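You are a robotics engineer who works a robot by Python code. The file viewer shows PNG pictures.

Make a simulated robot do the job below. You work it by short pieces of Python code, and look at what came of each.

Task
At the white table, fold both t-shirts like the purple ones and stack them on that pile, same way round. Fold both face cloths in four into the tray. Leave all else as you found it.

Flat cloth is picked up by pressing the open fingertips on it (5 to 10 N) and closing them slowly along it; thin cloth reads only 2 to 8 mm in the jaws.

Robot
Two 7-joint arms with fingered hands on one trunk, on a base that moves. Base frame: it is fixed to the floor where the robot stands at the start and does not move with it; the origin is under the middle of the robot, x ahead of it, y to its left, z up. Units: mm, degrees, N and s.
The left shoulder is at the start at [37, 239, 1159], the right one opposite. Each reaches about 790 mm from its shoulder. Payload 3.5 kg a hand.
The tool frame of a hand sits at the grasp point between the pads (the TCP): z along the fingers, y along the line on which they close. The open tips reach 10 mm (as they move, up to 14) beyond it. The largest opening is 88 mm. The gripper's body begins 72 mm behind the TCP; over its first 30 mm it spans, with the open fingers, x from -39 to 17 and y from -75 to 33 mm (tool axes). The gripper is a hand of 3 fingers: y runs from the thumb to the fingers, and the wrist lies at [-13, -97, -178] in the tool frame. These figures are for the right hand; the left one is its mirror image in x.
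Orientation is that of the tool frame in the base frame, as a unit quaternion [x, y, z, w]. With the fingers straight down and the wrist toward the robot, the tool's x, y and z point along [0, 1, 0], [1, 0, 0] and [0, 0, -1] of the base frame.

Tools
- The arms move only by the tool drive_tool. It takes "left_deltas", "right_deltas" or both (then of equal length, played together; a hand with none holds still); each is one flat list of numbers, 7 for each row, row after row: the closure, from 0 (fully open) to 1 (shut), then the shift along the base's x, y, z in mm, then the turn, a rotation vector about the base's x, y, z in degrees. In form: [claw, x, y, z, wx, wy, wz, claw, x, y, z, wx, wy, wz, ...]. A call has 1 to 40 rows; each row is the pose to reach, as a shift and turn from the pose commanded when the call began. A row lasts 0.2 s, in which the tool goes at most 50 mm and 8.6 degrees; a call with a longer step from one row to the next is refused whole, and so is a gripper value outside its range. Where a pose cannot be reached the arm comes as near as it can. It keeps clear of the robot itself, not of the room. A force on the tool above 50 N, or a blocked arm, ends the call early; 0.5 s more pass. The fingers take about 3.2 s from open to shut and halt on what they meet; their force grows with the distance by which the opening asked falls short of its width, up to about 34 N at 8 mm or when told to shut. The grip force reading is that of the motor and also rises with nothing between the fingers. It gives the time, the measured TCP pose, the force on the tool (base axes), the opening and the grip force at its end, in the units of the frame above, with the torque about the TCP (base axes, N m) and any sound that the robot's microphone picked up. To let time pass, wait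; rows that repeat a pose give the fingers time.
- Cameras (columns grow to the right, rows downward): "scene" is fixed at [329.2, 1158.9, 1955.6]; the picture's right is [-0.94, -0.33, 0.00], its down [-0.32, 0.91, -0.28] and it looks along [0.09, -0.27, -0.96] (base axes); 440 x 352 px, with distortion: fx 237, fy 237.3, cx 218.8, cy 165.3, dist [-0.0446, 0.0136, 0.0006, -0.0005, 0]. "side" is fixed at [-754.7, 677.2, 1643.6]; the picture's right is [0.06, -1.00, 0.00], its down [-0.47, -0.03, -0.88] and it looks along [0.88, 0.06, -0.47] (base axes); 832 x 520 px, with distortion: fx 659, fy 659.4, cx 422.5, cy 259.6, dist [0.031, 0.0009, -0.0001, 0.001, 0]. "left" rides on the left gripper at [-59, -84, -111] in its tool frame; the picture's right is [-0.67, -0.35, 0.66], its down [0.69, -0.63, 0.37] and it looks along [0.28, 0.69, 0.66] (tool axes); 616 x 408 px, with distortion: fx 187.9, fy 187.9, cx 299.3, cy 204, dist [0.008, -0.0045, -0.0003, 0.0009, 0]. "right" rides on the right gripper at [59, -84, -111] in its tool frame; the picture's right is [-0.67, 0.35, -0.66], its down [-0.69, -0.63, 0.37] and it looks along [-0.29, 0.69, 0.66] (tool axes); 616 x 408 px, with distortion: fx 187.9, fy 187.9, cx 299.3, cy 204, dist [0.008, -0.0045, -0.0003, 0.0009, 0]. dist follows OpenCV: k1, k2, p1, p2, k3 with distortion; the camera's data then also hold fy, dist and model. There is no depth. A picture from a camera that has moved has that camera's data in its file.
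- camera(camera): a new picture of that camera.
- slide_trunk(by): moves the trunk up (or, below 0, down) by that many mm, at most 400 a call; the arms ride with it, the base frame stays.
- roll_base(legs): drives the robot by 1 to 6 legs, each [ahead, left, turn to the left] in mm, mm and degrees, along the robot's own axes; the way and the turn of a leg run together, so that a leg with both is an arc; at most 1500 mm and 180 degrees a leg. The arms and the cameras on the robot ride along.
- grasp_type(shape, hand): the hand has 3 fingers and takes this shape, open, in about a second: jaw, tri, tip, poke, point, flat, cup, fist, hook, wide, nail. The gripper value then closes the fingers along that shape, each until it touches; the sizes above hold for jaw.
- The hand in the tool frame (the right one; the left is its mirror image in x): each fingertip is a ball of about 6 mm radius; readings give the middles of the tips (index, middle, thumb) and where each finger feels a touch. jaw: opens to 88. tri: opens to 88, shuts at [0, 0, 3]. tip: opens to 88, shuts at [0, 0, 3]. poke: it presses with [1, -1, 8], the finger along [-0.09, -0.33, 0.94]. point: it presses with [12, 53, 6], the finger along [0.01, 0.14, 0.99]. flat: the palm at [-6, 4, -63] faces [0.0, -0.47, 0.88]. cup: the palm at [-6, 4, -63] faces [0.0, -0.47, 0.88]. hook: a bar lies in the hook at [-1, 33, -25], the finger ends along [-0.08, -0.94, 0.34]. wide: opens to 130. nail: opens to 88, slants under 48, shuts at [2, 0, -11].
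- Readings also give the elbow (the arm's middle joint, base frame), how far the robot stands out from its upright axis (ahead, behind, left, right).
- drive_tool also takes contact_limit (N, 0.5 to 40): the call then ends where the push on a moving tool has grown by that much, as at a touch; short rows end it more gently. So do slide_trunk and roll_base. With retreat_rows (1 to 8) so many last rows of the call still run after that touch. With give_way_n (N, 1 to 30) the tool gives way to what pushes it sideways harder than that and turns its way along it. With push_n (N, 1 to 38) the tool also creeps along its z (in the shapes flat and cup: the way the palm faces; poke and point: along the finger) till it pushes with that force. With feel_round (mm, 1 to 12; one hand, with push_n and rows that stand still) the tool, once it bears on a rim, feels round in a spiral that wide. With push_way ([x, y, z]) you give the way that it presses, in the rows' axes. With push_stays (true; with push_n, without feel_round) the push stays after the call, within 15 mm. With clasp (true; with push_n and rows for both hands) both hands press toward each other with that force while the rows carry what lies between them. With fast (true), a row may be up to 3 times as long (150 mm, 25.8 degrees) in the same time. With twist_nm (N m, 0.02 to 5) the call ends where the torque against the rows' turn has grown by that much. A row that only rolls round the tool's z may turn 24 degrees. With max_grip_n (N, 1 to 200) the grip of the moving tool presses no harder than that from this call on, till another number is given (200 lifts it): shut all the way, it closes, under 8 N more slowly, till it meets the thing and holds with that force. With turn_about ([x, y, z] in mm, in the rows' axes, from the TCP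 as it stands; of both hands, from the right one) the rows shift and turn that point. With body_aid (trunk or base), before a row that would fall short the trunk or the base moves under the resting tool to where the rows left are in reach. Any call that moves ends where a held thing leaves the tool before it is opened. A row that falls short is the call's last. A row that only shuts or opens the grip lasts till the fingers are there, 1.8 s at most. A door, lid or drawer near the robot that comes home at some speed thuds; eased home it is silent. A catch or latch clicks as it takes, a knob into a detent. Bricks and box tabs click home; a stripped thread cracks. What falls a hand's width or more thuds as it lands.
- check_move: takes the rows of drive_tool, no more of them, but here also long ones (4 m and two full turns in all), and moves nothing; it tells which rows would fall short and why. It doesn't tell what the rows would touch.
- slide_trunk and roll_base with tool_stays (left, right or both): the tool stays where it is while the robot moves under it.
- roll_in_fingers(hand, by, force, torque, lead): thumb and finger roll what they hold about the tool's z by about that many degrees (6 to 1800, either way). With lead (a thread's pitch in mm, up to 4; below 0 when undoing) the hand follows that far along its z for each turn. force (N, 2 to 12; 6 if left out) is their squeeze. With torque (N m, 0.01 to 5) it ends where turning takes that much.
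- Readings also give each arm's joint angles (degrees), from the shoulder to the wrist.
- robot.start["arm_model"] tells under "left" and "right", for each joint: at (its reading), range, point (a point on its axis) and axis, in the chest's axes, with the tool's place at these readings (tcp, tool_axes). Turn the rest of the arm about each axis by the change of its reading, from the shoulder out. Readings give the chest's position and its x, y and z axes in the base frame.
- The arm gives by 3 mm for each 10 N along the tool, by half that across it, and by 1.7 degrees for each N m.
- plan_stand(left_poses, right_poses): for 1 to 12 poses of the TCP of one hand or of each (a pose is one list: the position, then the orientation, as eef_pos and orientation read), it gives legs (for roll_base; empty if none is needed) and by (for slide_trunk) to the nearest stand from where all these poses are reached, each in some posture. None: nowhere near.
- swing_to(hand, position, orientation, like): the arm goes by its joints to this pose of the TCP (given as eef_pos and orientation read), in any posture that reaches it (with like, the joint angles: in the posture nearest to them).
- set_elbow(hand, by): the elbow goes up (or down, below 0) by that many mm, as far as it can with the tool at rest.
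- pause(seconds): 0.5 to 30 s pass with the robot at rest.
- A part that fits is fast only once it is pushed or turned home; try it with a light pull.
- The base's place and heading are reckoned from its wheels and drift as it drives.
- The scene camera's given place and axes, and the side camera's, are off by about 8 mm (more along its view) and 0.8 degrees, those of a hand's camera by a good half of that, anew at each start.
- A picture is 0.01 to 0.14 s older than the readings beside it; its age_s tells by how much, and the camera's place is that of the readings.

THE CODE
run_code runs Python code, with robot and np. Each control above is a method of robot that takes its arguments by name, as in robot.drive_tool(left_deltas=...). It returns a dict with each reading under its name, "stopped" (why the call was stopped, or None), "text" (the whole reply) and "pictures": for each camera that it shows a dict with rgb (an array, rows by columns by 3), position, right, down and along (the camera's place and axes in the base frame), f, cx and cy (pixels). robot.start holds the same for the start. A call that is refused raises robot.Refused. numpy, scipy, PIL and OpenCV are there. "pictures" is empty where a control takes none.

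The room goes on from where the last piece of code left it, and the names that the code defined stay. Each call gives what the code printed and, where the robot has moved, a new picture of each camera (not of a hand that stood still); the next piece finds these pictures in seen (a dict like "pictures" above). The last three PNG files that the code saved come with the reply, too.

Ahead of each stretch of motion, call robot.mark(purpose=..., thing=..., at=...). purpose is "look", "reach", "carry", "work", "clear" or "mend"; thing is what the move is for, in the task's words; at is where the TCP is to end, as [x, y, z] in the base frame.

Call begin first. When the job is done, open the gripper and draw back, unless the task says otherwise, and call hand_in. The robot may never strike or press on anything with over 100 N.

Request:
begin()

```text
The code runs in /workdir/runs/start0.
clock: 0.0
left_eef_pos: [303.9, 472.3, 1001.8]
left_orientation: [0.707, 0.708, 0.0, 0.0]
left_contact_force: [0.0, 0.0, 0.0]
left_ft_torque: [0.0, 0.0, 0.0]
left_grip_width: 87.7
left_finger_force: 0.1
left_shape: jaw
left_fingertips: [[-5.3, 49.0, 2.0], [9.0, 49.8, 3.1], [0.3, -49.5, 0.1]]
left_joint angles: [-36.6, 65.7, 55.6, 131.0, 103.9, -85.2, 37.8]
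left_elbow: [-67.0, 516.0, 1095.0]
right_eef_pos: [479.5, 77.8, 953.0]
right_orientation: [0.707, 0.707, -0.001, -0.001]
right_contact_force: [0.0, 0.0, 0.0]
right_ft_torque: [0.0, 0.0, 0.0]
right_grip_width: 87.6
right_finger_force: 0.0
right_shape: jaw
right_fingertips: [[4.9, 49.4, 2.0], [-9.1, 50.0, 2.8], [0.1, -50.3, 1.3]]
right_joint angles: [114.5, 22.4, -100.1, 97.4, -137.7, 82.1, -95.1]
right_elbow: [360.0, -195.0, 1257.0]
trunk travel left (down, up): [-235.0, 220.0]
robot x, y, heading: [-0.9, -2.4, -0.1]
stands out: [540.0, 230.0, 580.0, 300.0]
chest position: [11.1, 2.3, 1158.1]
chest axes: [[0.9915, -0.0003, -0.1304], [0.0, 1.0, -0.002], [0.1304, 0.0019, 0.9915]]
at 0 s; pictures: scene, right, left, side
```

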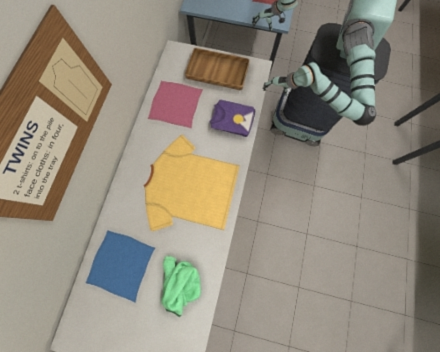

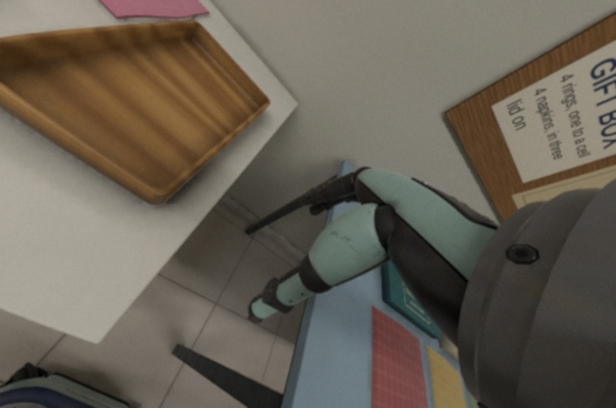

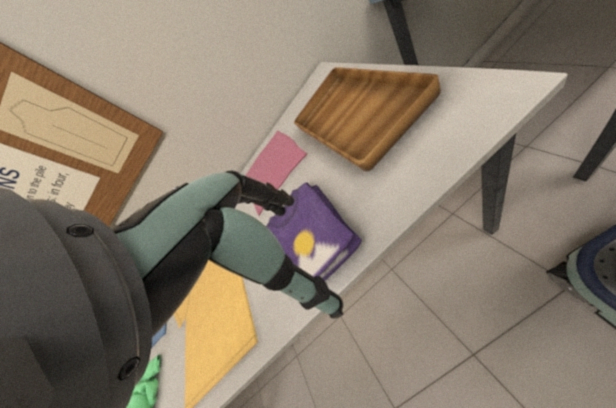

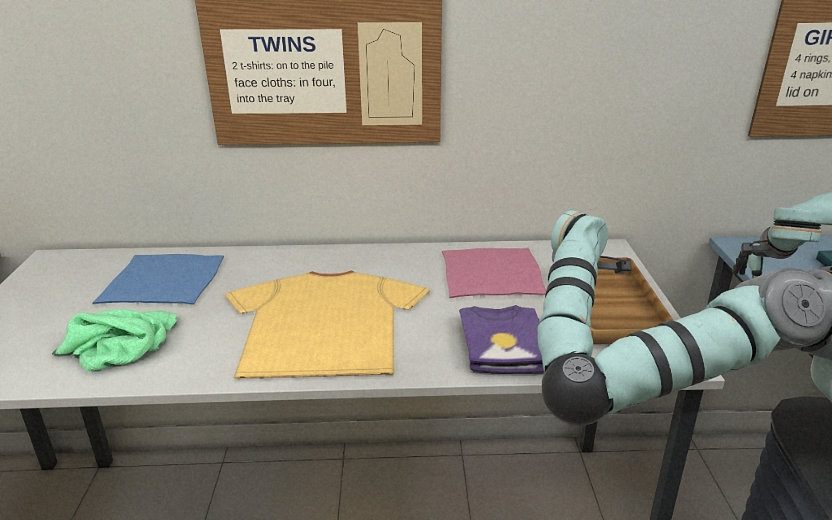

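```python
import numpy as np, cv2, json
from PIL import Image
S=robot.start
print(S.keys())
for k,v in S['pictures'].items():
    print(k,{a:b for a,b in v.items() if a!='rgb'})
print(S['arm_model'])
def up(img,box=None,s=3,name='a.png'):
    im=Image.fromarray(img)
    if box: im=im.crop(box)
    im=im.resize((int(im.width*s),int(im.height*s)),Image.BICUBIC); im.save(name); return im
up(S['pictures']['scene']['rgb'],(40,20,300,352),4,'a.png')
up(S['pictures']['side']['rgb'],(400,220,740,420),4,'b.png')
up(S['pictures']['left']['rgb'],(220,150,400,320),6,'c.png')
```

```text
dict_keys(['stopped', 'text', 'clock', 'left_eef_pos', 'left_orientation', 'left_contact_force', 'left_ft_torque', 'left_grip_width', 'left_finger_force', 'left_shape', 'left_fingertips', 'left_joint angles', 'left_elbow', 'right_eef_pos', 'right_orientation', 'right_contact_force', 'right_ft_torque', 'right_grip_width', 'right_finger_force', 'right_shape', 'right_fingertips', 'right_joint angles', 'right_elbow', 'trunk travel left (down, up)', 'robot x, y, heading', 'stands out', 'chest position', 'chest axes', 'pictures', 'arm_model'])
scene {'position': array([ 329.2, 1158.9, 1955.6]), 'right': array([-0.9442, -0.3294,  0.    ]), 'down': array([-0.3157,  0.905 , -0.285 ]), 'along': array([ 0.0939, -0.2691, -0.9585]), 'f': 237.0, 'cx': 218.8, 'cy': 165.3, 'fy': 237.3, 'dist': array([-0.0446,  0.0136,  0.0006, -0.0005,  0.    ]), 'model': 'radial', 'age_s': 0.098}
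right {'position': array([ 395.3,  136.5, 1063.7]), 'right': array([ 0.3484, -0.6706,  0.655 ]), 'down': array([-0.6299, -0.6849, -0.3662]), 'along': array([ 0.6942, -0.285 , -0.6611]), 'f': 187.9, 'cx': 299.3, 'cy': 204.0, 'fy': 187.9, 'dist': array([ 0.008 , -0.0045, -0.0003,  0.0009,  0.    ]), 'model': 'radial', 'age_s': 0.098}
left {'position': array([ 219.1,  413.4, 1113.9]), 'right': array([-0.348 , -0.6691, -0.6566]), 'down': array([-0.6295,  0.6858, -0.3652]), 'along': array([ 0.6947,  0.2863, -0.6599]), 'f': 187.9, 'cx': 299.3, 'cy': 204.0, 'fy': 187.9, 'dist': array([ 0.008 , -0.0045, -0.0003,  0.0009,  0.    ]), 'model': 'radial', 'age_s': 0.072}
side {'position': array([-754.7,  677.2, 1643.6]), 'right': array([ 0.0647, -0.9979,  0.    ]), 'down': array([-0.4676, -0.0303, -0.8834]), 'along': array([ 0.8816,  0.0572, -0.4685]), 'f': 659.0, 'cx': 422.5, 'cy': 259.6, 'fy': 659.4, 'dist': array([ 0.031 ,  0.0009, -0.0001,  0.001 ,  0.    ]), 'model': 'radial', 'age_s': 0.069}
{'left': {'at': [-36.62, 65.74, 55.64, 130.99, 103.92, -85.22, 37.77], 'range': [[-66.0, 170.0], [-23.0, 147.0], [-147.0, 147.0], [2.0, 144.0], [-164.0, 164.0], [-164.0, 164.0], [-172.0, 172.0]], 'point': [[37.5, 170.7, 1.3], [25.6, 237.0, 5.2], [-10.0, 315.9, -20.6], [-69.5, 513.7, -71.6], [17.9, 522.1, -32.8], [188.7, 480.3, 50.1], [227.3, 480.5, 10.9]], 'axis': [[0.0008, -0.9548, -0.2974], [0.8037, 0.1776, -0.5679], [0.3945, -0.8735, 0.2852], [0.412, -0.1092, -0.9046], [-0.8787, 0.2149, -0.4262], [-0.7278, -0.6855, -0.0185], [-0.702, -0.0035, 0.7121]], 'slides': [False, False, False, False, False, False, False], 'tcp': [308.2, 468.4, -113.4], 'tool_axes': [[-0.0015, 1.0, 0.0035], [0.9912, 0.001, 0.1321], [0.1321, 0.0036, -0.9912]]}, 'right': {'at': [114.5, 22.37, -100.1, 97.42, -137.68,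 82.14, -95.11], 'range': [[-66.0, 170.0], [-23.0, 147.0], [-147.0, 147.0], [2.0, 144.0], [-164.0, 164.0], [-164.0, 164.0], [-172.0, 172.0]], 'point': [[37.6, -175.3, 0.6], [55.7, -234.4, 27.5], [137.5, -231.2, 65.7], [332.8, -197.8, 143.2], [362.6, -112.1, 112.0], [369.6, 60.8, 23.4], [408.2, 60.9, -15.8]], 'axis': [[-0.0003, -0.9559, 0.2937], [0.4164, -0.2671, -0.869], [0.9054, 0.0351, 0.4231], [-0.3955, 0.4319, 0.8106], [0.036, 0.8892, -0.4562], [-0.2638, 0.0801, -0.9612], [0.7015, 0.0026, -0.7127]], 'slides': [False, False, False, False, False, False, False], 'tcp': [489.0, 74.0, -140.2], 'tool_axes': [[-0.0004, 1.0, 0.0032], [0.9913, 0.0, 0.1313], [0.1313, 0.0032, -0.9913]]}}
at 0 s; pictures: a.png, b.png, c.png
```

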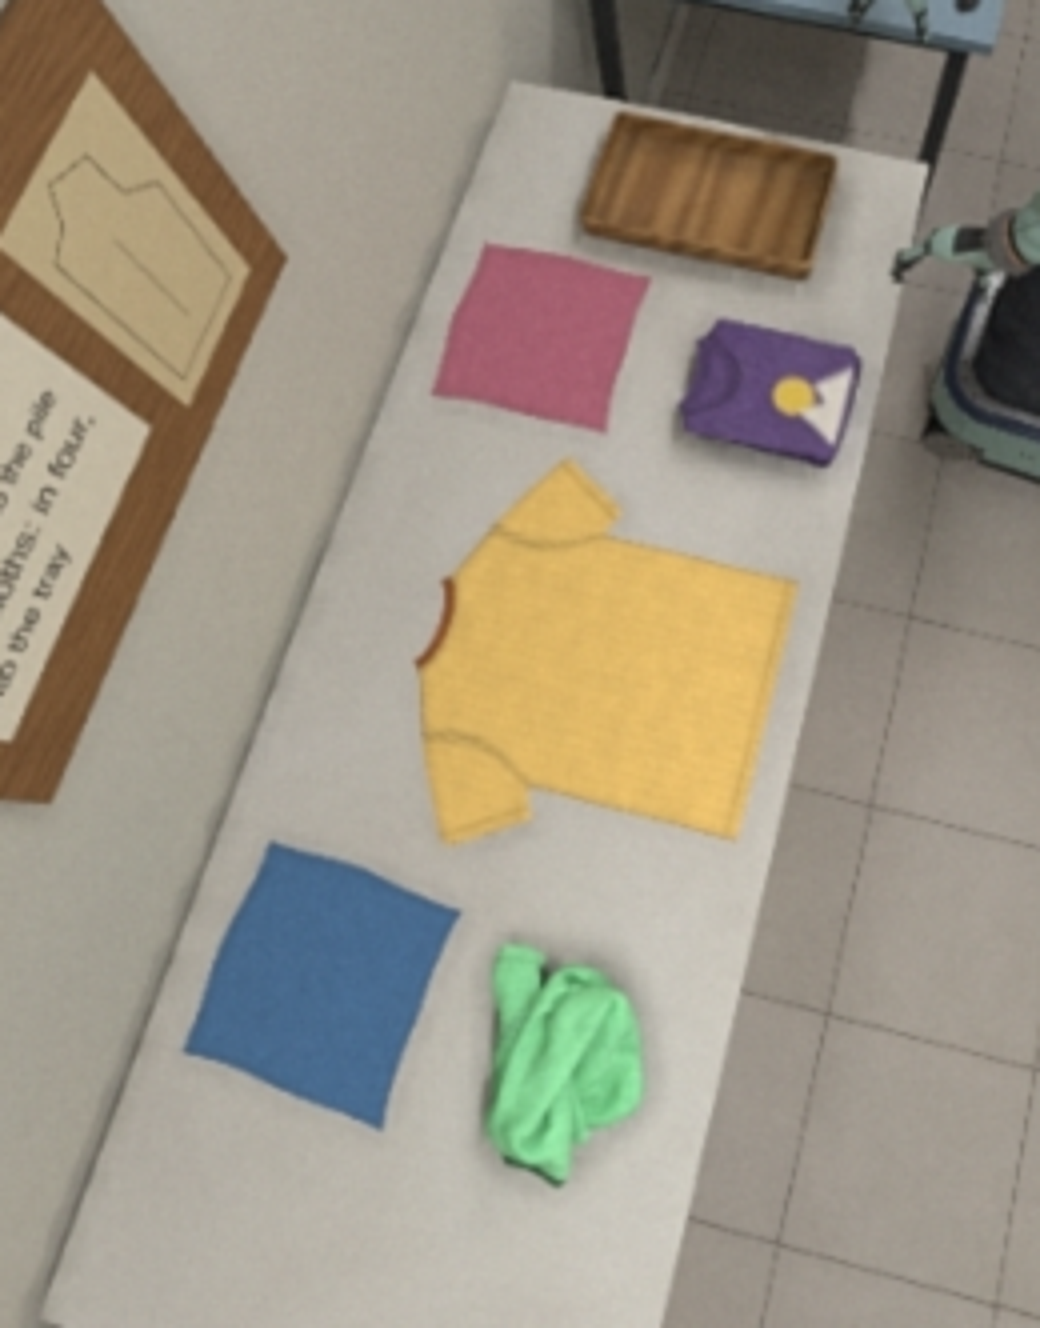

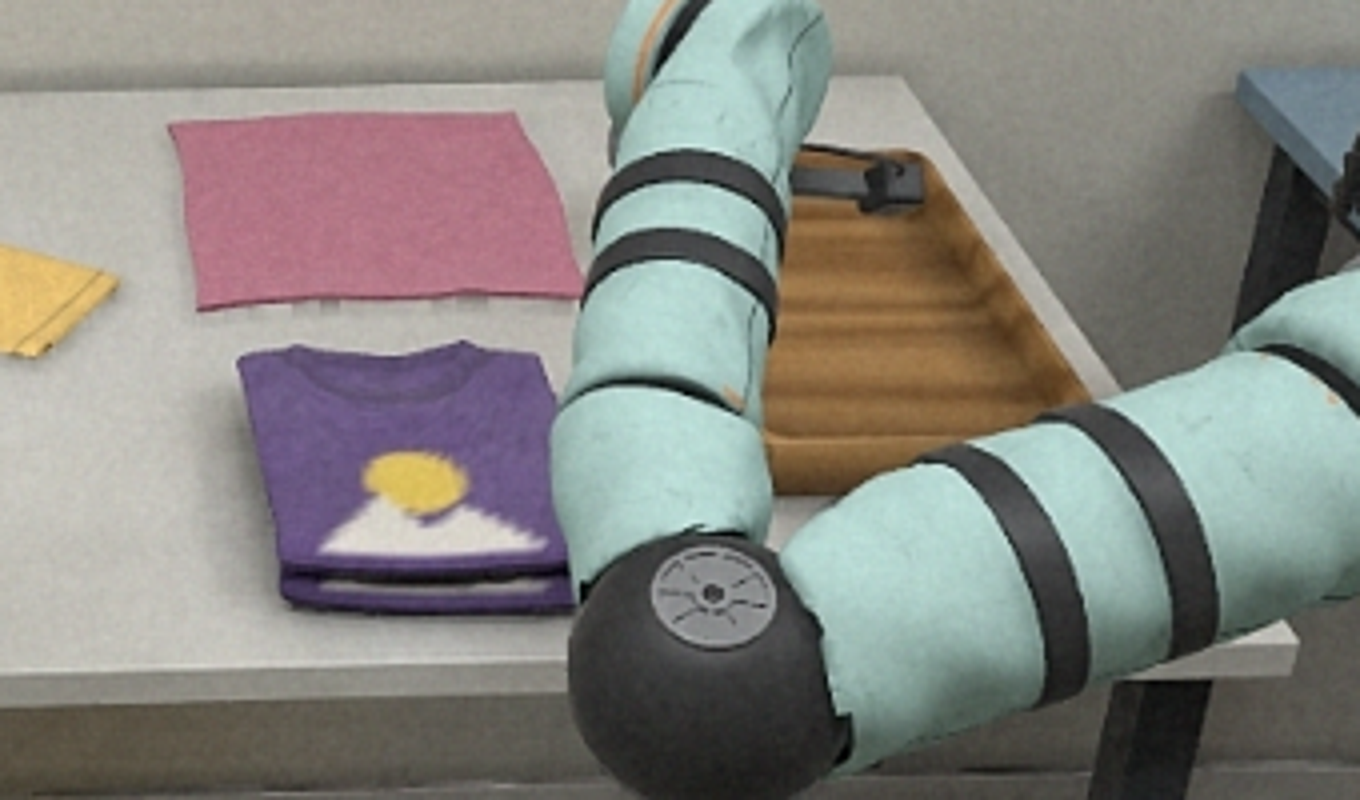

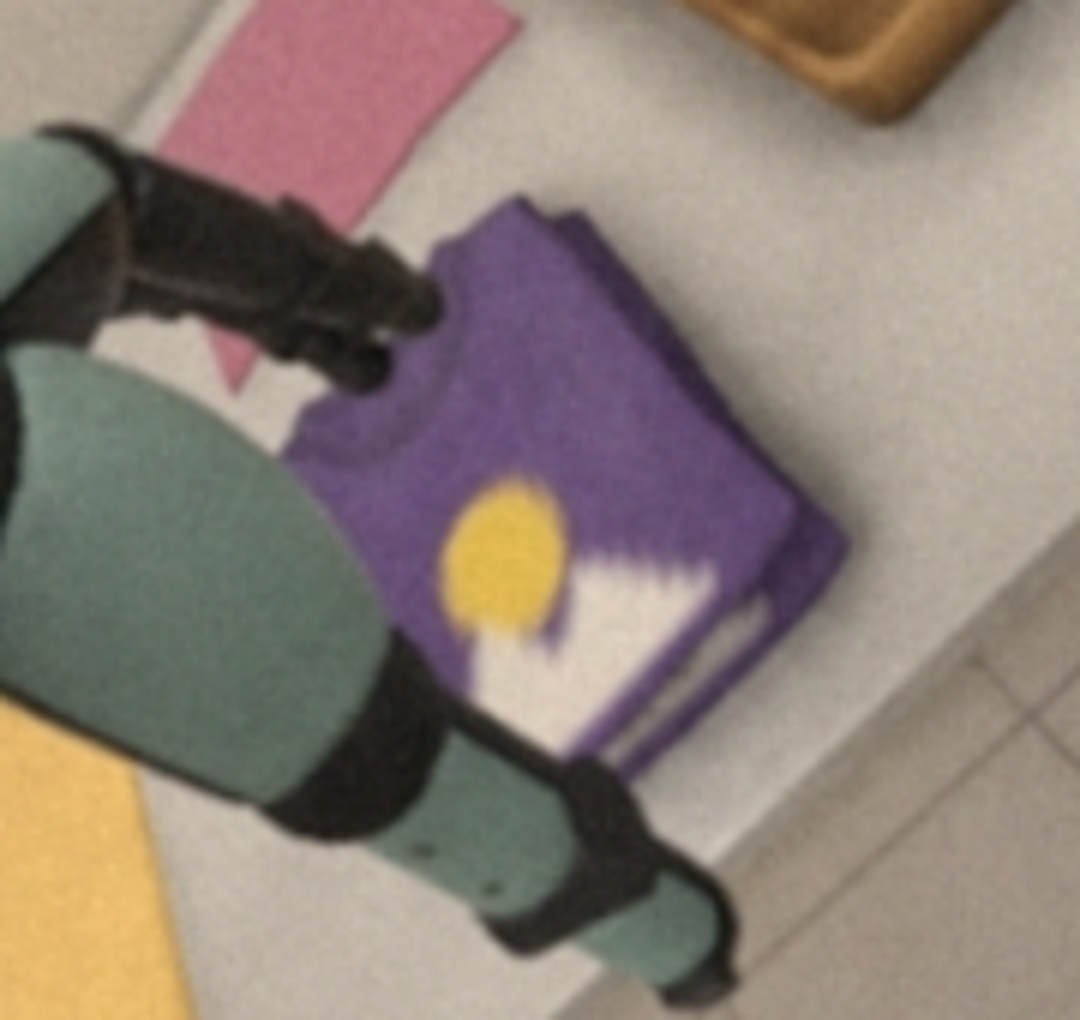

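```python
def K(c): return np.array([[c['f'],0,c['cx']],[0,c.get('fy',c['f']),c['cy']],[0,0,1.]])
def Rm(c): return np.array([c['right'],c['down'],c['along']],float)
def ray(c,uv):
    p=cv2.undistortPoints(np.array([[uv]],float),K(c),np.array(c['dist'],float))[0,0]
    d=Rm(c).T@np.array([p[0],p[1],1.]); return np.array(c['position'],float),d/np.linalg.norm(d)
def onz(c,uv,z):
    o,d=ray(c,uv); return o+d*(z-o[2])/d[2]
def proj(c,P):
    P=np.atleast_2d(np.array(P,float)); q=(P-c['position'])@Rm(c).T
    x=q[:,0]/q[:,2]; y=q[:,1]/q[:,2]; k1,k2,p1,p2,k3=c['dist']; r2=x*x+y*y
    f=1+k1*r2+k2*r2*r2
    xd=x*f+2*p1*x*y+p2*(r2+2*x*x); yd=y*f+p1*(r2+2*y*y)+2*p2*x*y
    uv=np.c_[c['f']*xd+c['cx'],c.get('fy',c['f'])*yd+c['cy']]
    uv[(q[:,2]<=1)|(r2>5)]=-1e4
    return uv
def tri(*obs):
    A=np.zeros((3,3));b=np.zeros(3);L=[]
    for c,uv in obs:
        o,d=ray(c,uv);M=np.eye(3)-np.outer(d,d);A+=M;b+=M@o;L.append((M,o))
    p=np.linalg.solve(A,b); return p,[round(float(np.linalg.norm(M@(p-o))),1) for M,o in L]
P0=S['pictures']
sc=lambda u,v:(40+(u+.5)/4-.5,20+(v+.5)/4-.5)
sd=lambda u,v:(400+(u+.5)/4-.5,220+(v+.5)/4-.5)
np.set_printoptions(precision=1,suppress=True)
pairs={'pinkFL':(sc(432,395),sd(167,124)),'pinkFR':(sc(486,243),sd(515,112)),'pinkNL':(sc(606,432),sd(198,310)),
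'tabFR':(sc(513,81),sd(900,77)),'tabNR':(sc(928,165),sd(1298,640)),'sleeveR':(sc(569,458),sd(119,283)),
'hemR':(sc(798,581),(394,374)),'hemL':(sc(736,840),(234.5,377)),'blueFR':(sc(272,842),(224,255)),'blueNL':(sc(382,1130),(93,302.5)),'blueFL':(sc(185,1051),(135,254)),'blueNR':(sc(461,912),(194,303))}
for k,(a,b) in pairs.items(): print(k,*tri((P0['scene'],a),(P0['side'],b)))
print(tri((P0['scene'],sc(513,81)),(P0['side'],sd(900,77)),(P0['right'],(298,104)),(P0['left'],(321,62))))
print(tri((P0['right'],(298,104)),(P0['left'],(321,62))))
print(tri((P0['right'],(97,343)),(P0['left'],(567,73))))
```

```text
pinkFL [887.6 722.9 806.6] [9.2, 9.2]
pinkFR [912.  480.9 812.2] [8.9, 8.9]
pinkNL [647.7 694.3 800.6] [8.9, 8.9]
tabFR [990.3 200.9 810.7] [9.2, 9.2]
tabNR [358.  133.2 803.1] [6.3, 6.3]
sleeveR [680.8 744.9 798.4] [9.1, 9.1]
hemR [343.4 802.  791.5] [6.5, 6.5]
hemL [ 314.1 1130.7  789. ] [6.0, 6.0]
blueFR [ 831.7 1321.2  798.9] [10.4, 10.4]
blueNL [ 581.7 1563.2  787.3] [11.0, 11.0]
blueFL [ 823.6 1565.3  796.7] [13.4, 13.4]
blueNR [ 589.7 1317.1  791.5] [8.6, 8.6]
(array([1001.7,  192.8,  795.1]), [13.3, 11.0, 11.6, 7.8])
(array([1039.1,  189.4,  773.8]), [5.4, 5.4])
(array([373.1, 127.1, 782.9]), [4.1, 4.1])
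at 0 s; pictures: none, as the robot has not moved
```

```python
from scipy.optimize import least_squares
from scipy.spatial.transform import Rotation as Rot
def adj(c,p):
    c=dict(c); R=Rot.from_rotvec(np.radians(p[:3])).as_matrix()
    for k in('right','down','along'): c[k]=R@np.array(c[k])
    c['position']=np.array(c['position'])+p[3:6]; return c
lf=lambda u,v:(220+(u+.5)/6-.5,150+(v+.5)/6-.5)
obs={k:{'scene':a,'side':b} for k,(a,b) in pairs.items()}
obs['tabFR'].update(right=(298,104),left=(321,62))
obs['tabNR'].update(right=(97,343),left=(567,73)); obs['tabNR'].pop('side')
obs['pinkNL']['left']=lf(236,394)
obs['pinkFR'].update(left=(279,131))
obs['pinkNR']={'scene':sc(651,278),'left':lf(524,20),'right':(115,17)}
obs['pinkFR']['right']=(209,13)
obs['hemR']['left']=(256,343)
names=list(obs); cams=['scene','side','left','right']
def res(x,show=False):
    z=x[24]; C={n:adj(P0[n],x[6*i:6*i+6]) for i,n in enumerate(cams)}; r=[]
    for i,n in enumerate(cams):
        s=1 if i<2 else .6
        r+=list(x[6*i:6*i+3]/(.5*s))+list(x[6*i+3:6*i+6]/(6*s))
    for j,k in enumerate(names):
        P=[x[25+2*j],x[26+2*j],z+(0 if 'tab' in k else 2)]
        for n,uv in obs[k].items():
            e=proj(C[n],P)[0]-uv; r+=list(e/.7)
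            if show: print(k,n,e,np.array(P))
    return np.array(r)
x0=np.r_[np.zeros(24),790,np.concatenate([onz(P0['scene'],obs[k]['scene'],790)[:2] for k in names])]
sol=least_squares(res,x0,loss='soft_l1'); res(sol.x,True)
print(np.round(sol.x[:24].reshape(4,6),2).tolist(),sol.x[24])
CAL={n:sol.x[6*i:6*i+6] for i,n in enumerate(cams)}
ZT=sol.x[24]
def topview(c,z,xr=(250,1050),yr=(100,1900),s=.8,grid=100,name=None):
    # picture: up = +x, left = +y
    ys=np.arange(yr[1],yr[0],-1/s); xs=np.arange(xr[1],xr[0],-1/s)
    Y,X=np.meshgrid(ys,xs); uv=proj(c,np.c_[X.ravel(),Y.ravel(),np.full(X.size,z)]).reshape(*X.shape,2).astype(np.float32)
    im=cv2.remap(np.ascontiguousarray(c['rgb']),uv[...,0],uv[...,1],cv2.INTER_CUBIC)
    if grid:
        ov=im.copy()
        for y in range(int(np.ceil(yr[0]/grid)*grid),int(yr[1]),grid):
            u=int(round((yr[1]-y)*s)); cv2.line(ov,(u,0),(u,im.shape[0]),(0,0,0),1)
        for x in range(int(np.ceil(xr[0]/grid)*grid),int(xr[1]),grid):
            v=int(round((xr[1]-x)*s)); cv2.line(ov,(0,v),(im.shape[1],v),(0,0,0),1)
        im=cv2.addWeighted(im,.75,ov,.25,0)
        for y in range(int(np.ceil(yr[0]/grid)*grid),int(yr[1]),grid):
            cv2.putText(im,str(y),(int((yr[1]-y)*s)-15,12),0,.42,(200,0,0),1)
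        for x in range(int(np.ceil(xr[0]/grid)*grid),int(xr[1]),grid):
            cv2.putText(im,str(x),(2,int((xr[1]-x)*s)+4),0,.42,(200,0,0),1)
    if name: Image.fromarray(im).save(name)
    return im
topview(adj(P0['scene'],CAL['scene']),ZT,name='a.png');topview(adj(P0['side'],CAL['side']),ZT,name='b.png');
```

```text
pinkFL scene [-0.2  0. ] [906.1 723.3 784.8]
pinkFL side [0.  0.2] [906.1 723.3 784.8]
pinkFR scene [-0.3  0.1] [936.3 475.9 784.8]
pinkFR side [0.1 0.7] [936.3 475.9 784.8]
pinkFR left [-0.5 -0.8] [936.3 475.9 784.8]
pinkFR right [-0.1  0. ] [936.3 475.9 784.8]
pinkNL scene [0.1 0.2] [658.2 694.9 784.8]
pinkNL side [ 0.3 -0.2] [658.2 694.9 784.8]
pinkNL left [-0.4  0.2] [658.2 694.9 784.8]
tabFR scene [-0.  -0.1] [1017.7  189.2  782.8]
tabFR side [ 0.1 -0. ] [1017.7  189.2  782.8]
tabFR right [ 0.2 -0.7] [1017.7  189.2  782.8]
tabFR left [0.7 0.2] [1017.7  189.2  782.8]
tabNR scene [-0.4 -0. ] [372.5 125.6 782.8]
tabNR right [-0.1 -0. ] [372.5 125.6 782.8]
tabNR left [ 0.  -0.1] [372.5 125.6 782.8]
sleeveR scene [0.4 0.2] [689.  746.6 784.8]
sleeveR side [ 0.  -0.4] [689.  746.6 784.8]
hemR scene [0.7 0.2] [345.4 804.4 784.8]
hemR side [-0.3 -0.4] [345.4 804.4 784.8]
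hemR left [ 0.5 -0.1] [345.4 804.4 784.8]
hemL scene [ 0.2 -0.3] [ 315.6 1133.5  784.8]
hemL side [-0.1 -0.1] [ 315.6 1133.5  784.8]
blueFR scene [-0.2 -0.3] [ 842.1 1328.9  784.8]
blueFR side [-0.1  0.3] [ 842.1 1328.9  784.8]
blueNL scene [0.2 0. ] [ 581.5 1567.9  784.8]
blueNL side [-0.  -0.2] [ 581.5 1567.9  784.8]
blueFL scene [-0.4  0.2] [ 831.3 1575.6  784.8]
blueFL side [0.2 0.6] [ 831.3 1575.6  784.8]
blueNR scene [ 0.1 -0.4] [ 592.8 1321.8  784.8]
blueNR side [-0.2 -0.1] [ 592.8 1321.8  784.8]
pinkNR scene [-0.1  0.2] [687.9 451.  784.8]
pinkNR left [-0.1  0.7] [687.9 451.  784.8]
pinkNR right [0.1 0.2] [687.9 451.  784.8]
[[0.5, -0.02, 0.66, -1.23, -0.07, 0.03], [-0.08, 0.41, -0.35, 3.61, 3.18, 6.86], [-0.23, 0.08, -0.04, -2.96, -2.76, -1.26], [-0.11, -0.2, 0.04, 1.8, 1.28, -0.45]] 782.753630695907
at 0 s; pictures: a.png, b.png
```

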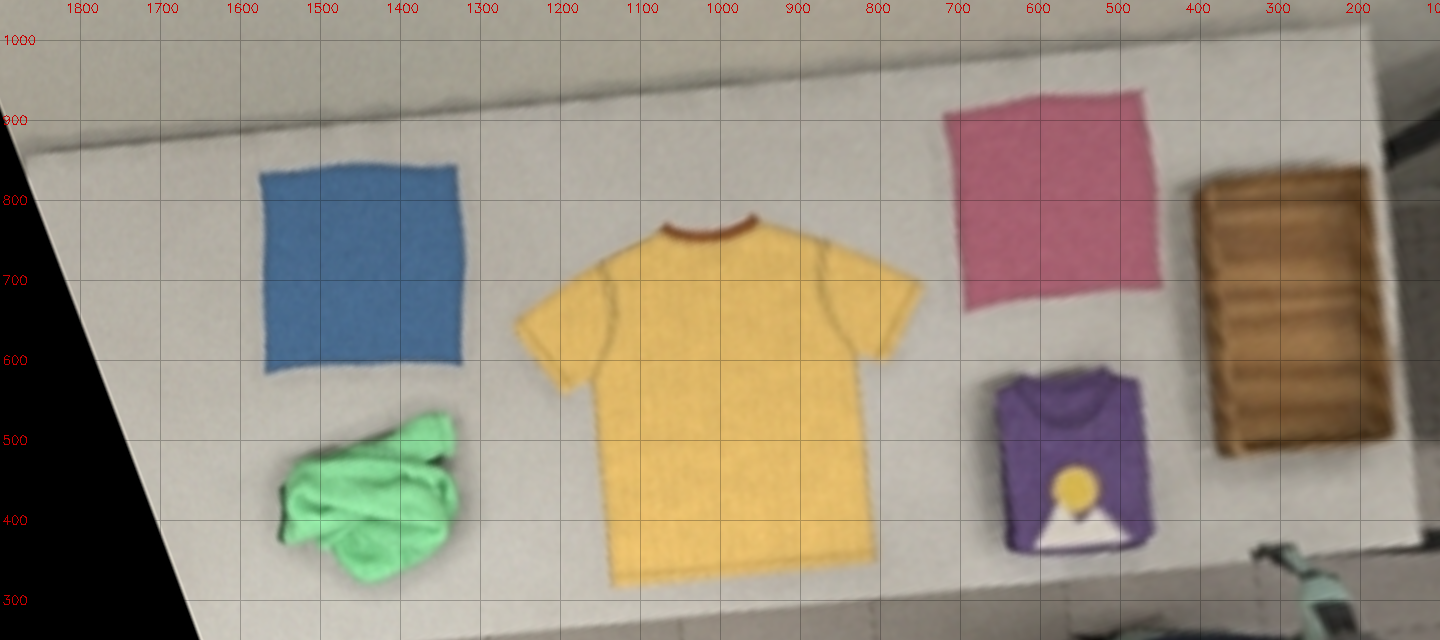

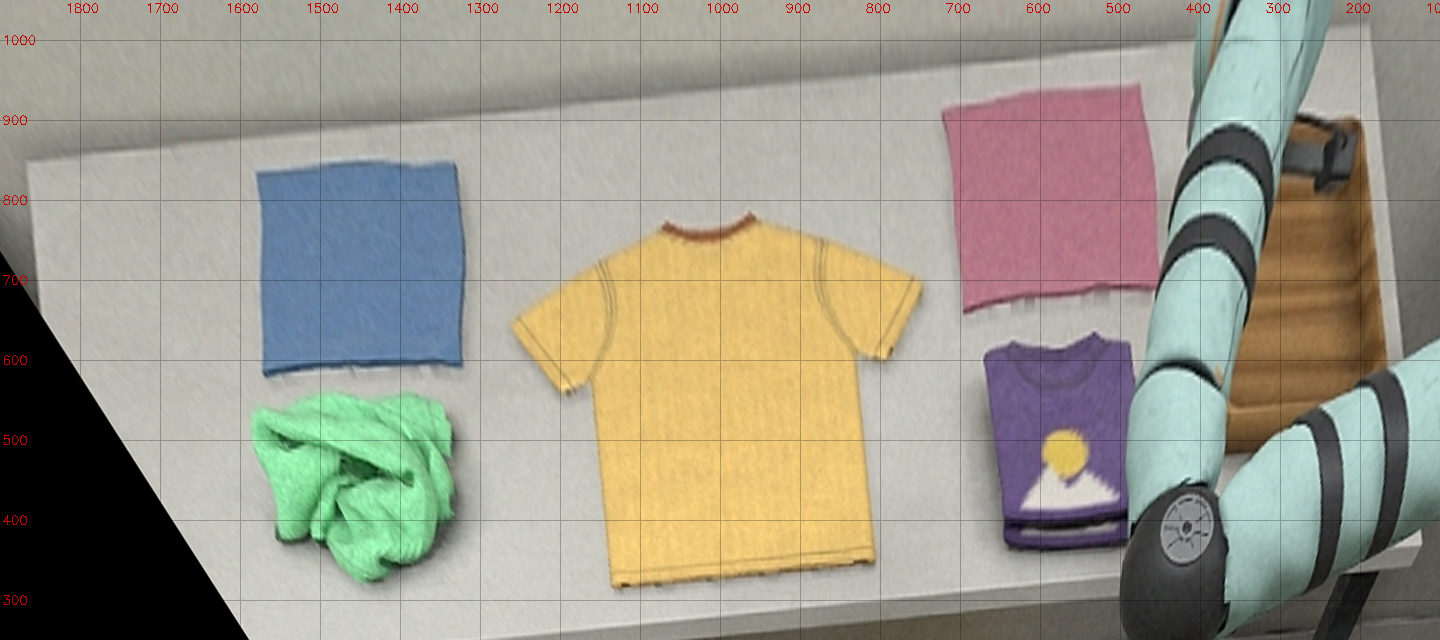

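```python
TH=np.radians(5.65); RT=Rot.from_euler('z',TH); MT=RT.as_matrix()
def B(p): return MT@np.array(p,float)      # table frame (u,v,z) -> base frame
def T(p): return MT.T@np.array(p,float)
R0=Rot.from_matrix(np.array([[0,1,0],[1,0,0],[0,0,-1.]]).T)
def ori(yaw=0,tilt=(0,0,0)):  # in table frame; tilt = rotvec (deg) in table axes applied after yaw
    return Rot.from_rotvec(np.radians(tilt))*Rot.from_euler('z',yaw,degrees=True)*R0
def camT(c,n=None):
    if n in('scene','side'): c=adj(c,CAL[n])
    elif n: 
        c=dict(c)
    c=dict(c)
    for k in('position','right','down','along'): c[k]=T(c[k])
    return c
CS=camT(P0['scene'],'scene'); CD=camT(P0['side'],'side'); CL=camT(adj(P0['left'],CAL['left']))
for k,a,b,c in [('pileFL',sc(681,405),sd(238,358),lf(282,452)),('pileFR',sc(722,320),sd(538,354),lf(520,196)),('sun',sc(792,396),sd(416,481),lf(505,558)),('mtR',sc(851,366),sd(548,546),lf(718,568))]:
    print(k,*tri((CS,a),(CD,b),(CL,c)))
for uv in [(272,125),(276,105),(283,90),(300,139),(325,143)]:
    print(uv,[onz(CS,uv,z) for z in(100,250)])
def pose(p,yaw=0,tilt=(0,0,0)): return list(B(p))+list((RT*ori(yaw,tilt)).as_quat())
r=robot.plan_stand(left_poses=[pose((760,1180,785),-90),pose((760,860,785),-90)],right_poses=[pose((440,1090,785),90),pose((440,940,785),90)]); print(r)
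r=robot.plan_stand(left_poses=[pose((980,750,785),0)],right_poses=[pose((980,500,785),0)]); print(r)
topview(CS,ZT,xr=(350,1060),yr=(60,1300),s=1.2,grid=50,name='a.png');topview(CD,ZT,xr=(350,1060),yr=(60,1300),s=1.2,grid=50,name='b.png');
```

```text
pileFL [627.1 595.6 815.8] [16.8, 17.1, 3.3]
pileFR [610.7 437.4 816.2] [2.3, 2.5, 2.2]
sun [491.5 527.  814.5] [0.5, 0.9, 0.8]
mtR [425.1 467.4 819.9] [0.6, 0.7, 0.9]
(272, 125) [array([223.2, 141.9, 100. ]), array([240.7, 221. , 250. ])]
(276, 105) [array([224. , -58.2, 100. ]), array([241.5,  37.1, 250. ])]
(283, 90) [array([ 189.2, -225.4,  100. ]), array([ 209.5, -116.6,  250. ])]
(300, 139) [array([-31.3, 210.4, 100. ]), array([  6.9, 284. , 250. ])]
(325, 143) [array([-243.5,  193.3,  100. ]), array([-188.2,  268.3,  250. ])]
{'stopped': None, 'text': 'legs: [[75.0, 975.0, 0.0], [0.0, 0.0, -15.0]]\nby: -100.0', 'legs': [[75.0, 975.0, 0.0], [0.0, 0.0, -15.0]], 'by': -100.0, 'pictures': {}}
{'stopped': None, 'text': 'legs: [[225.0, 675.0, 0.0]]\nby: -100.0', 'legs': [[225.0, 675.0, 0.0]], 'by': -100.0, 'pictures': {}}
at 0 s; pictures: scene, side, a.png, b.png
```

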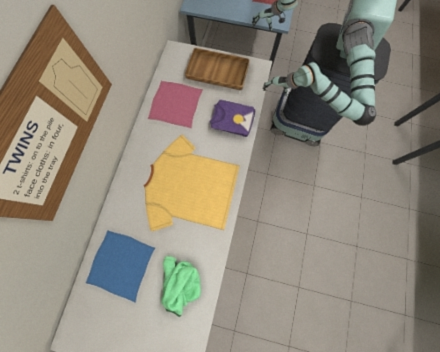

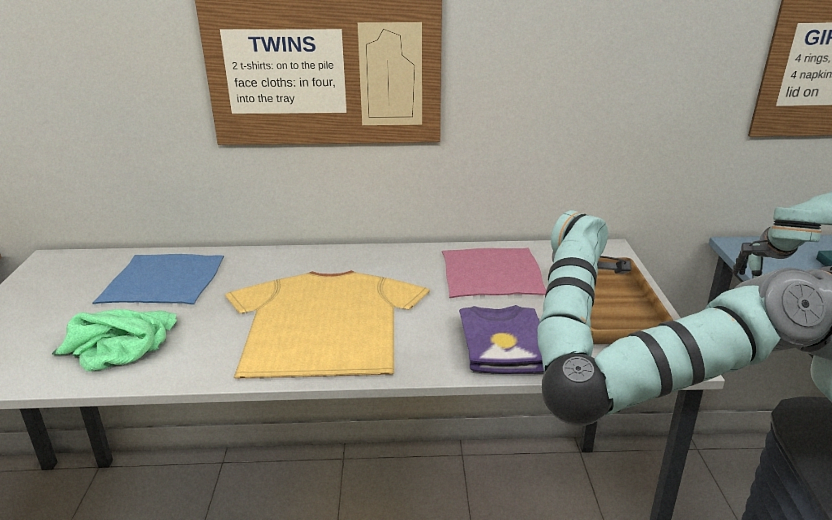

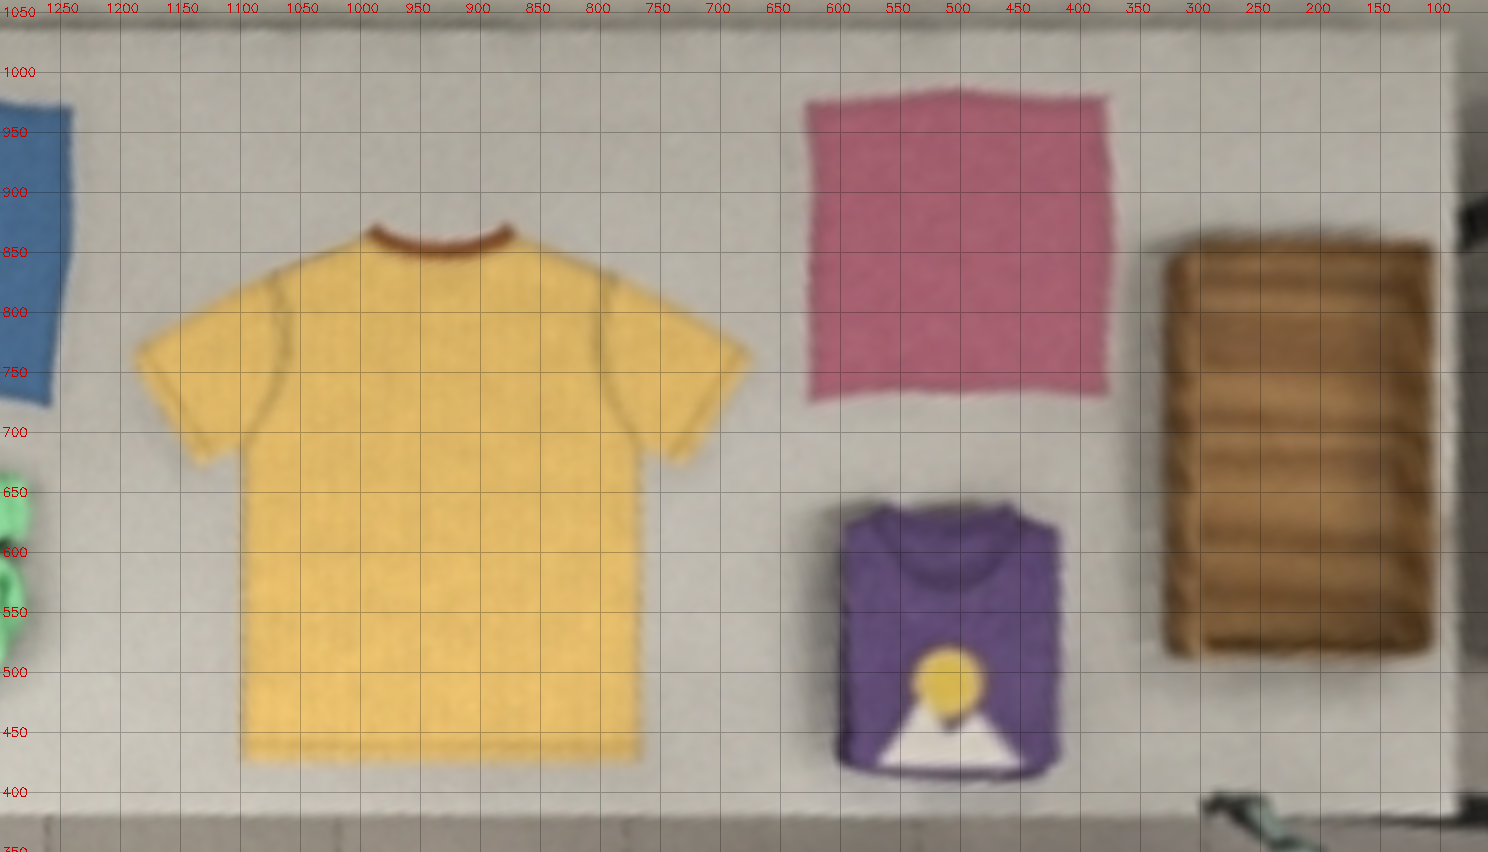

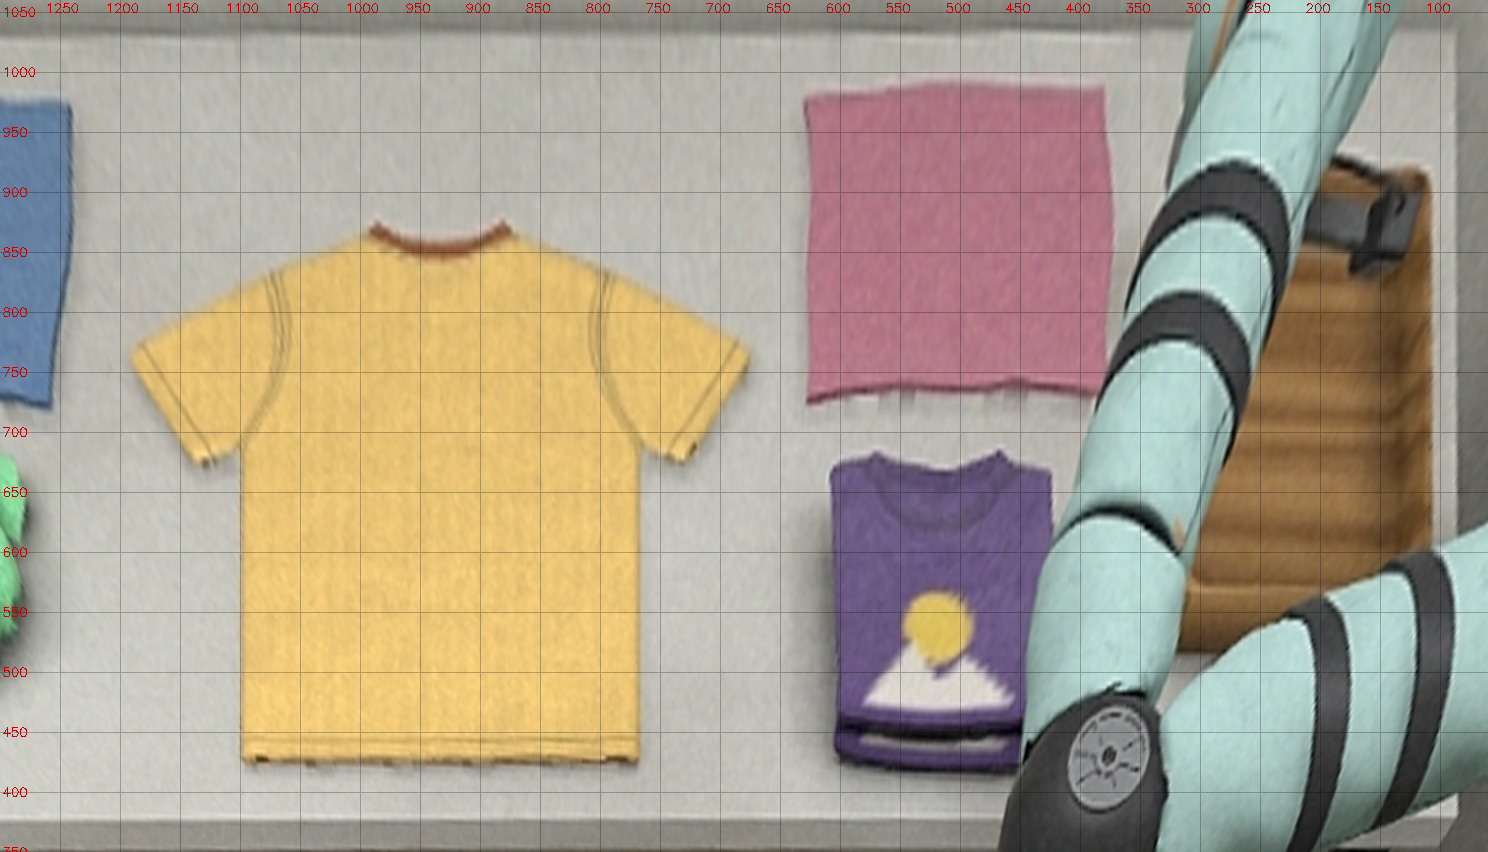

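```python
AM=S['arm_model']
def fk(h,q,full=False):
    m=AM[h]; R=np.eye(3); t=np.zeros(3); pts=[];axs=[]
    for i in range(7):
        a=np.array(m['axis'][i]);a=a/np.linalg.norm(a);p=np.array(m['point'][i])
        pts.append(R@p+t);axs.append(R@a)
        th=np.radians(q[i]-m['at'][i]);Kx=np.array([[0,-a[2],a[1]],[a[2],0,-a[0]],[-a[1],a[0],0]])
        Ri=np.eye(3)+np.sin(th)*Kx+(1-np.cos(th))*Kx@Kx
        t=R@(p-Ri@p)+t; R=R@Ri
    P=R@np.array(m['tcp'])+t; Q=R@np.array(m['tool_axes']).T
    return (P,Q,np.array(pts),np.array(axs)) if full else (P,Q)
def ik(h,P,Q,q0,it=60):
    lim=np.array(AM[h]['range']); lo=lim[:,0]+2; hi=lim[:,1]-2; q=np.array(q0,float)
    for _ in range(it):
        p,R,pts,ax=fk(h,q,True); e=np.r_[P-p,200*Rot.from_matrix(Q@R.T).as_rotvec()]
        if np.linalg.norm(e)<.5: break
        J=np.r_[np.cross(ax,p-pts).T,200*ax.T]
        n=np.linalg.norm(e); e2=e*min(1,80/n)
        dq=J.T@np.linalg.solve(J@J.T+100*np.eye(6),e2)
        bad=((q<=lo)&(dq<0))|((q>=hi)&(dq>0))
        if bad.any():
            J[:,bad]=0; dq=J.T@np.linalg.solve(J@J.T+100*np.eye(6),e2)
        q=np.clip(q+np.degrees(dq),lo,hi)
    return q,np.linalg.norm(e)
CH0=(np.array(S['chest position']),np.array(S['chest axes']).T)
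def reach(h,p,R,ch=CH0,seeds=None):
    P=ch[1].T@(np.array(p,float)-ch[0]);Q=ch[1].T@R.as_matrix()
    best=None
    for s in seeds or [AM[h]['at']]:
        q,e=ik(h,P,Q,s)
        if best is None or e<best[1]: best=(q,e)
        if e<1: break
    return best
for h in('left','right'):
    p,R,pts,ax=fk(h,AM[h]['at'],True); print(h,(CH0[1]@pts.T).T+CH0[0])
rng=np.random.default_rng(0)
lim=np.array(AM['right']['range'])
seeds=[AM['right']['at']]+[list(rng.uniform(lim[:,0],lim[:,1])) for _ in range(6)]
ch=(CH0[0]+[0,0,-100],CH0[1])
for x,y in [(320,150),(320,0),(320,-160),(500,0),(500,-160),(650,80),(650,-80),(650,-260),(740,-70),(800,-150)]:
    print(x,y,[ (yaw,int(reach('right',(x,y,785),ori(yaw),ch,seeds)[1])) for yaw in(-90,-45,0,45,90,135,180)])
up(P0['scene']['rgb'],(250,0,440,170),6,'a.png');topview(CS,816,xr=(380,680),yr=(380,660),s=3,grid=20,name='b.png');topview(CD,816,xr=(380,680),yr=(380,660),s=3,grid=20,name='c.png');
```

```text
left [[  48.5  173.  1154.2]
 [  37.2  239.3 1159.4]
 [  -1.5  318.2 1138.3]
 [ -67.1  515.9 1095.1]
 [  24.6  524.3 1122.2]
 [ 204.7  482.6 1182.2]
 [ 237.9  482.8 1138.3]]
right [[  48.5 -173.  1154.1]
 [  69.9 -232.1 1178.6]
 [ 156.  -228.8 1205.8]
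 [ 359.7 -195.3 1257.1]
 [ 385.2 -109.7 1222.1]
 [ 380.6   63.  1133. ]
 [ 413.8   63.  1089.1]]
320 150 [(-90, 0), (-45, 0), (0, 0), (45, 0), (90, 0), (135, 0), (180, 0)]
320 0 [(-90, 0), (-45, 0), (0, 0), (45, 0), (90, 0), (135, 0), (180, 0)]
320 -160 [(-90, 0), (-45, 0), (0, 37), (45, 15), (90, 0), (135, 0), (180, 0)]
500 0 [(-90, 0), (-45, 0), (0, 0), (45, 0), (90, 0), (135, 0), (180, 0)]
500 -160 [(-90, 0), (-45, 0), (0, 0), (45, 0), (90, 0), (135, 0), (180, 0)]
650 80 [(-90, 218), (-45, 118), (0, 0), (45, 0), (90, 83), (135, 135), (180, 237)]
650 -80 [(-90, 99), (-45, 0), (0, 0), (45, 0), (90, 12), (135, 88), (180, 85)]
650 -260 [(-90, 0), (-45, 0), (0, 0), (45, 0), (90, 17), (135, 105), (180, 145)]
740 -70 [(-90, 221), (-45, 97), (0, 12), (45, 43), (90, 121), (135, 172), (180, 207)]
800 -150 [(-90, 197), (-45, 104), (0, 50), (45, 259), (90, 173), (135, 267), (180, 364)]
at 0 s; pictures: a.png, b.png, c.png
```

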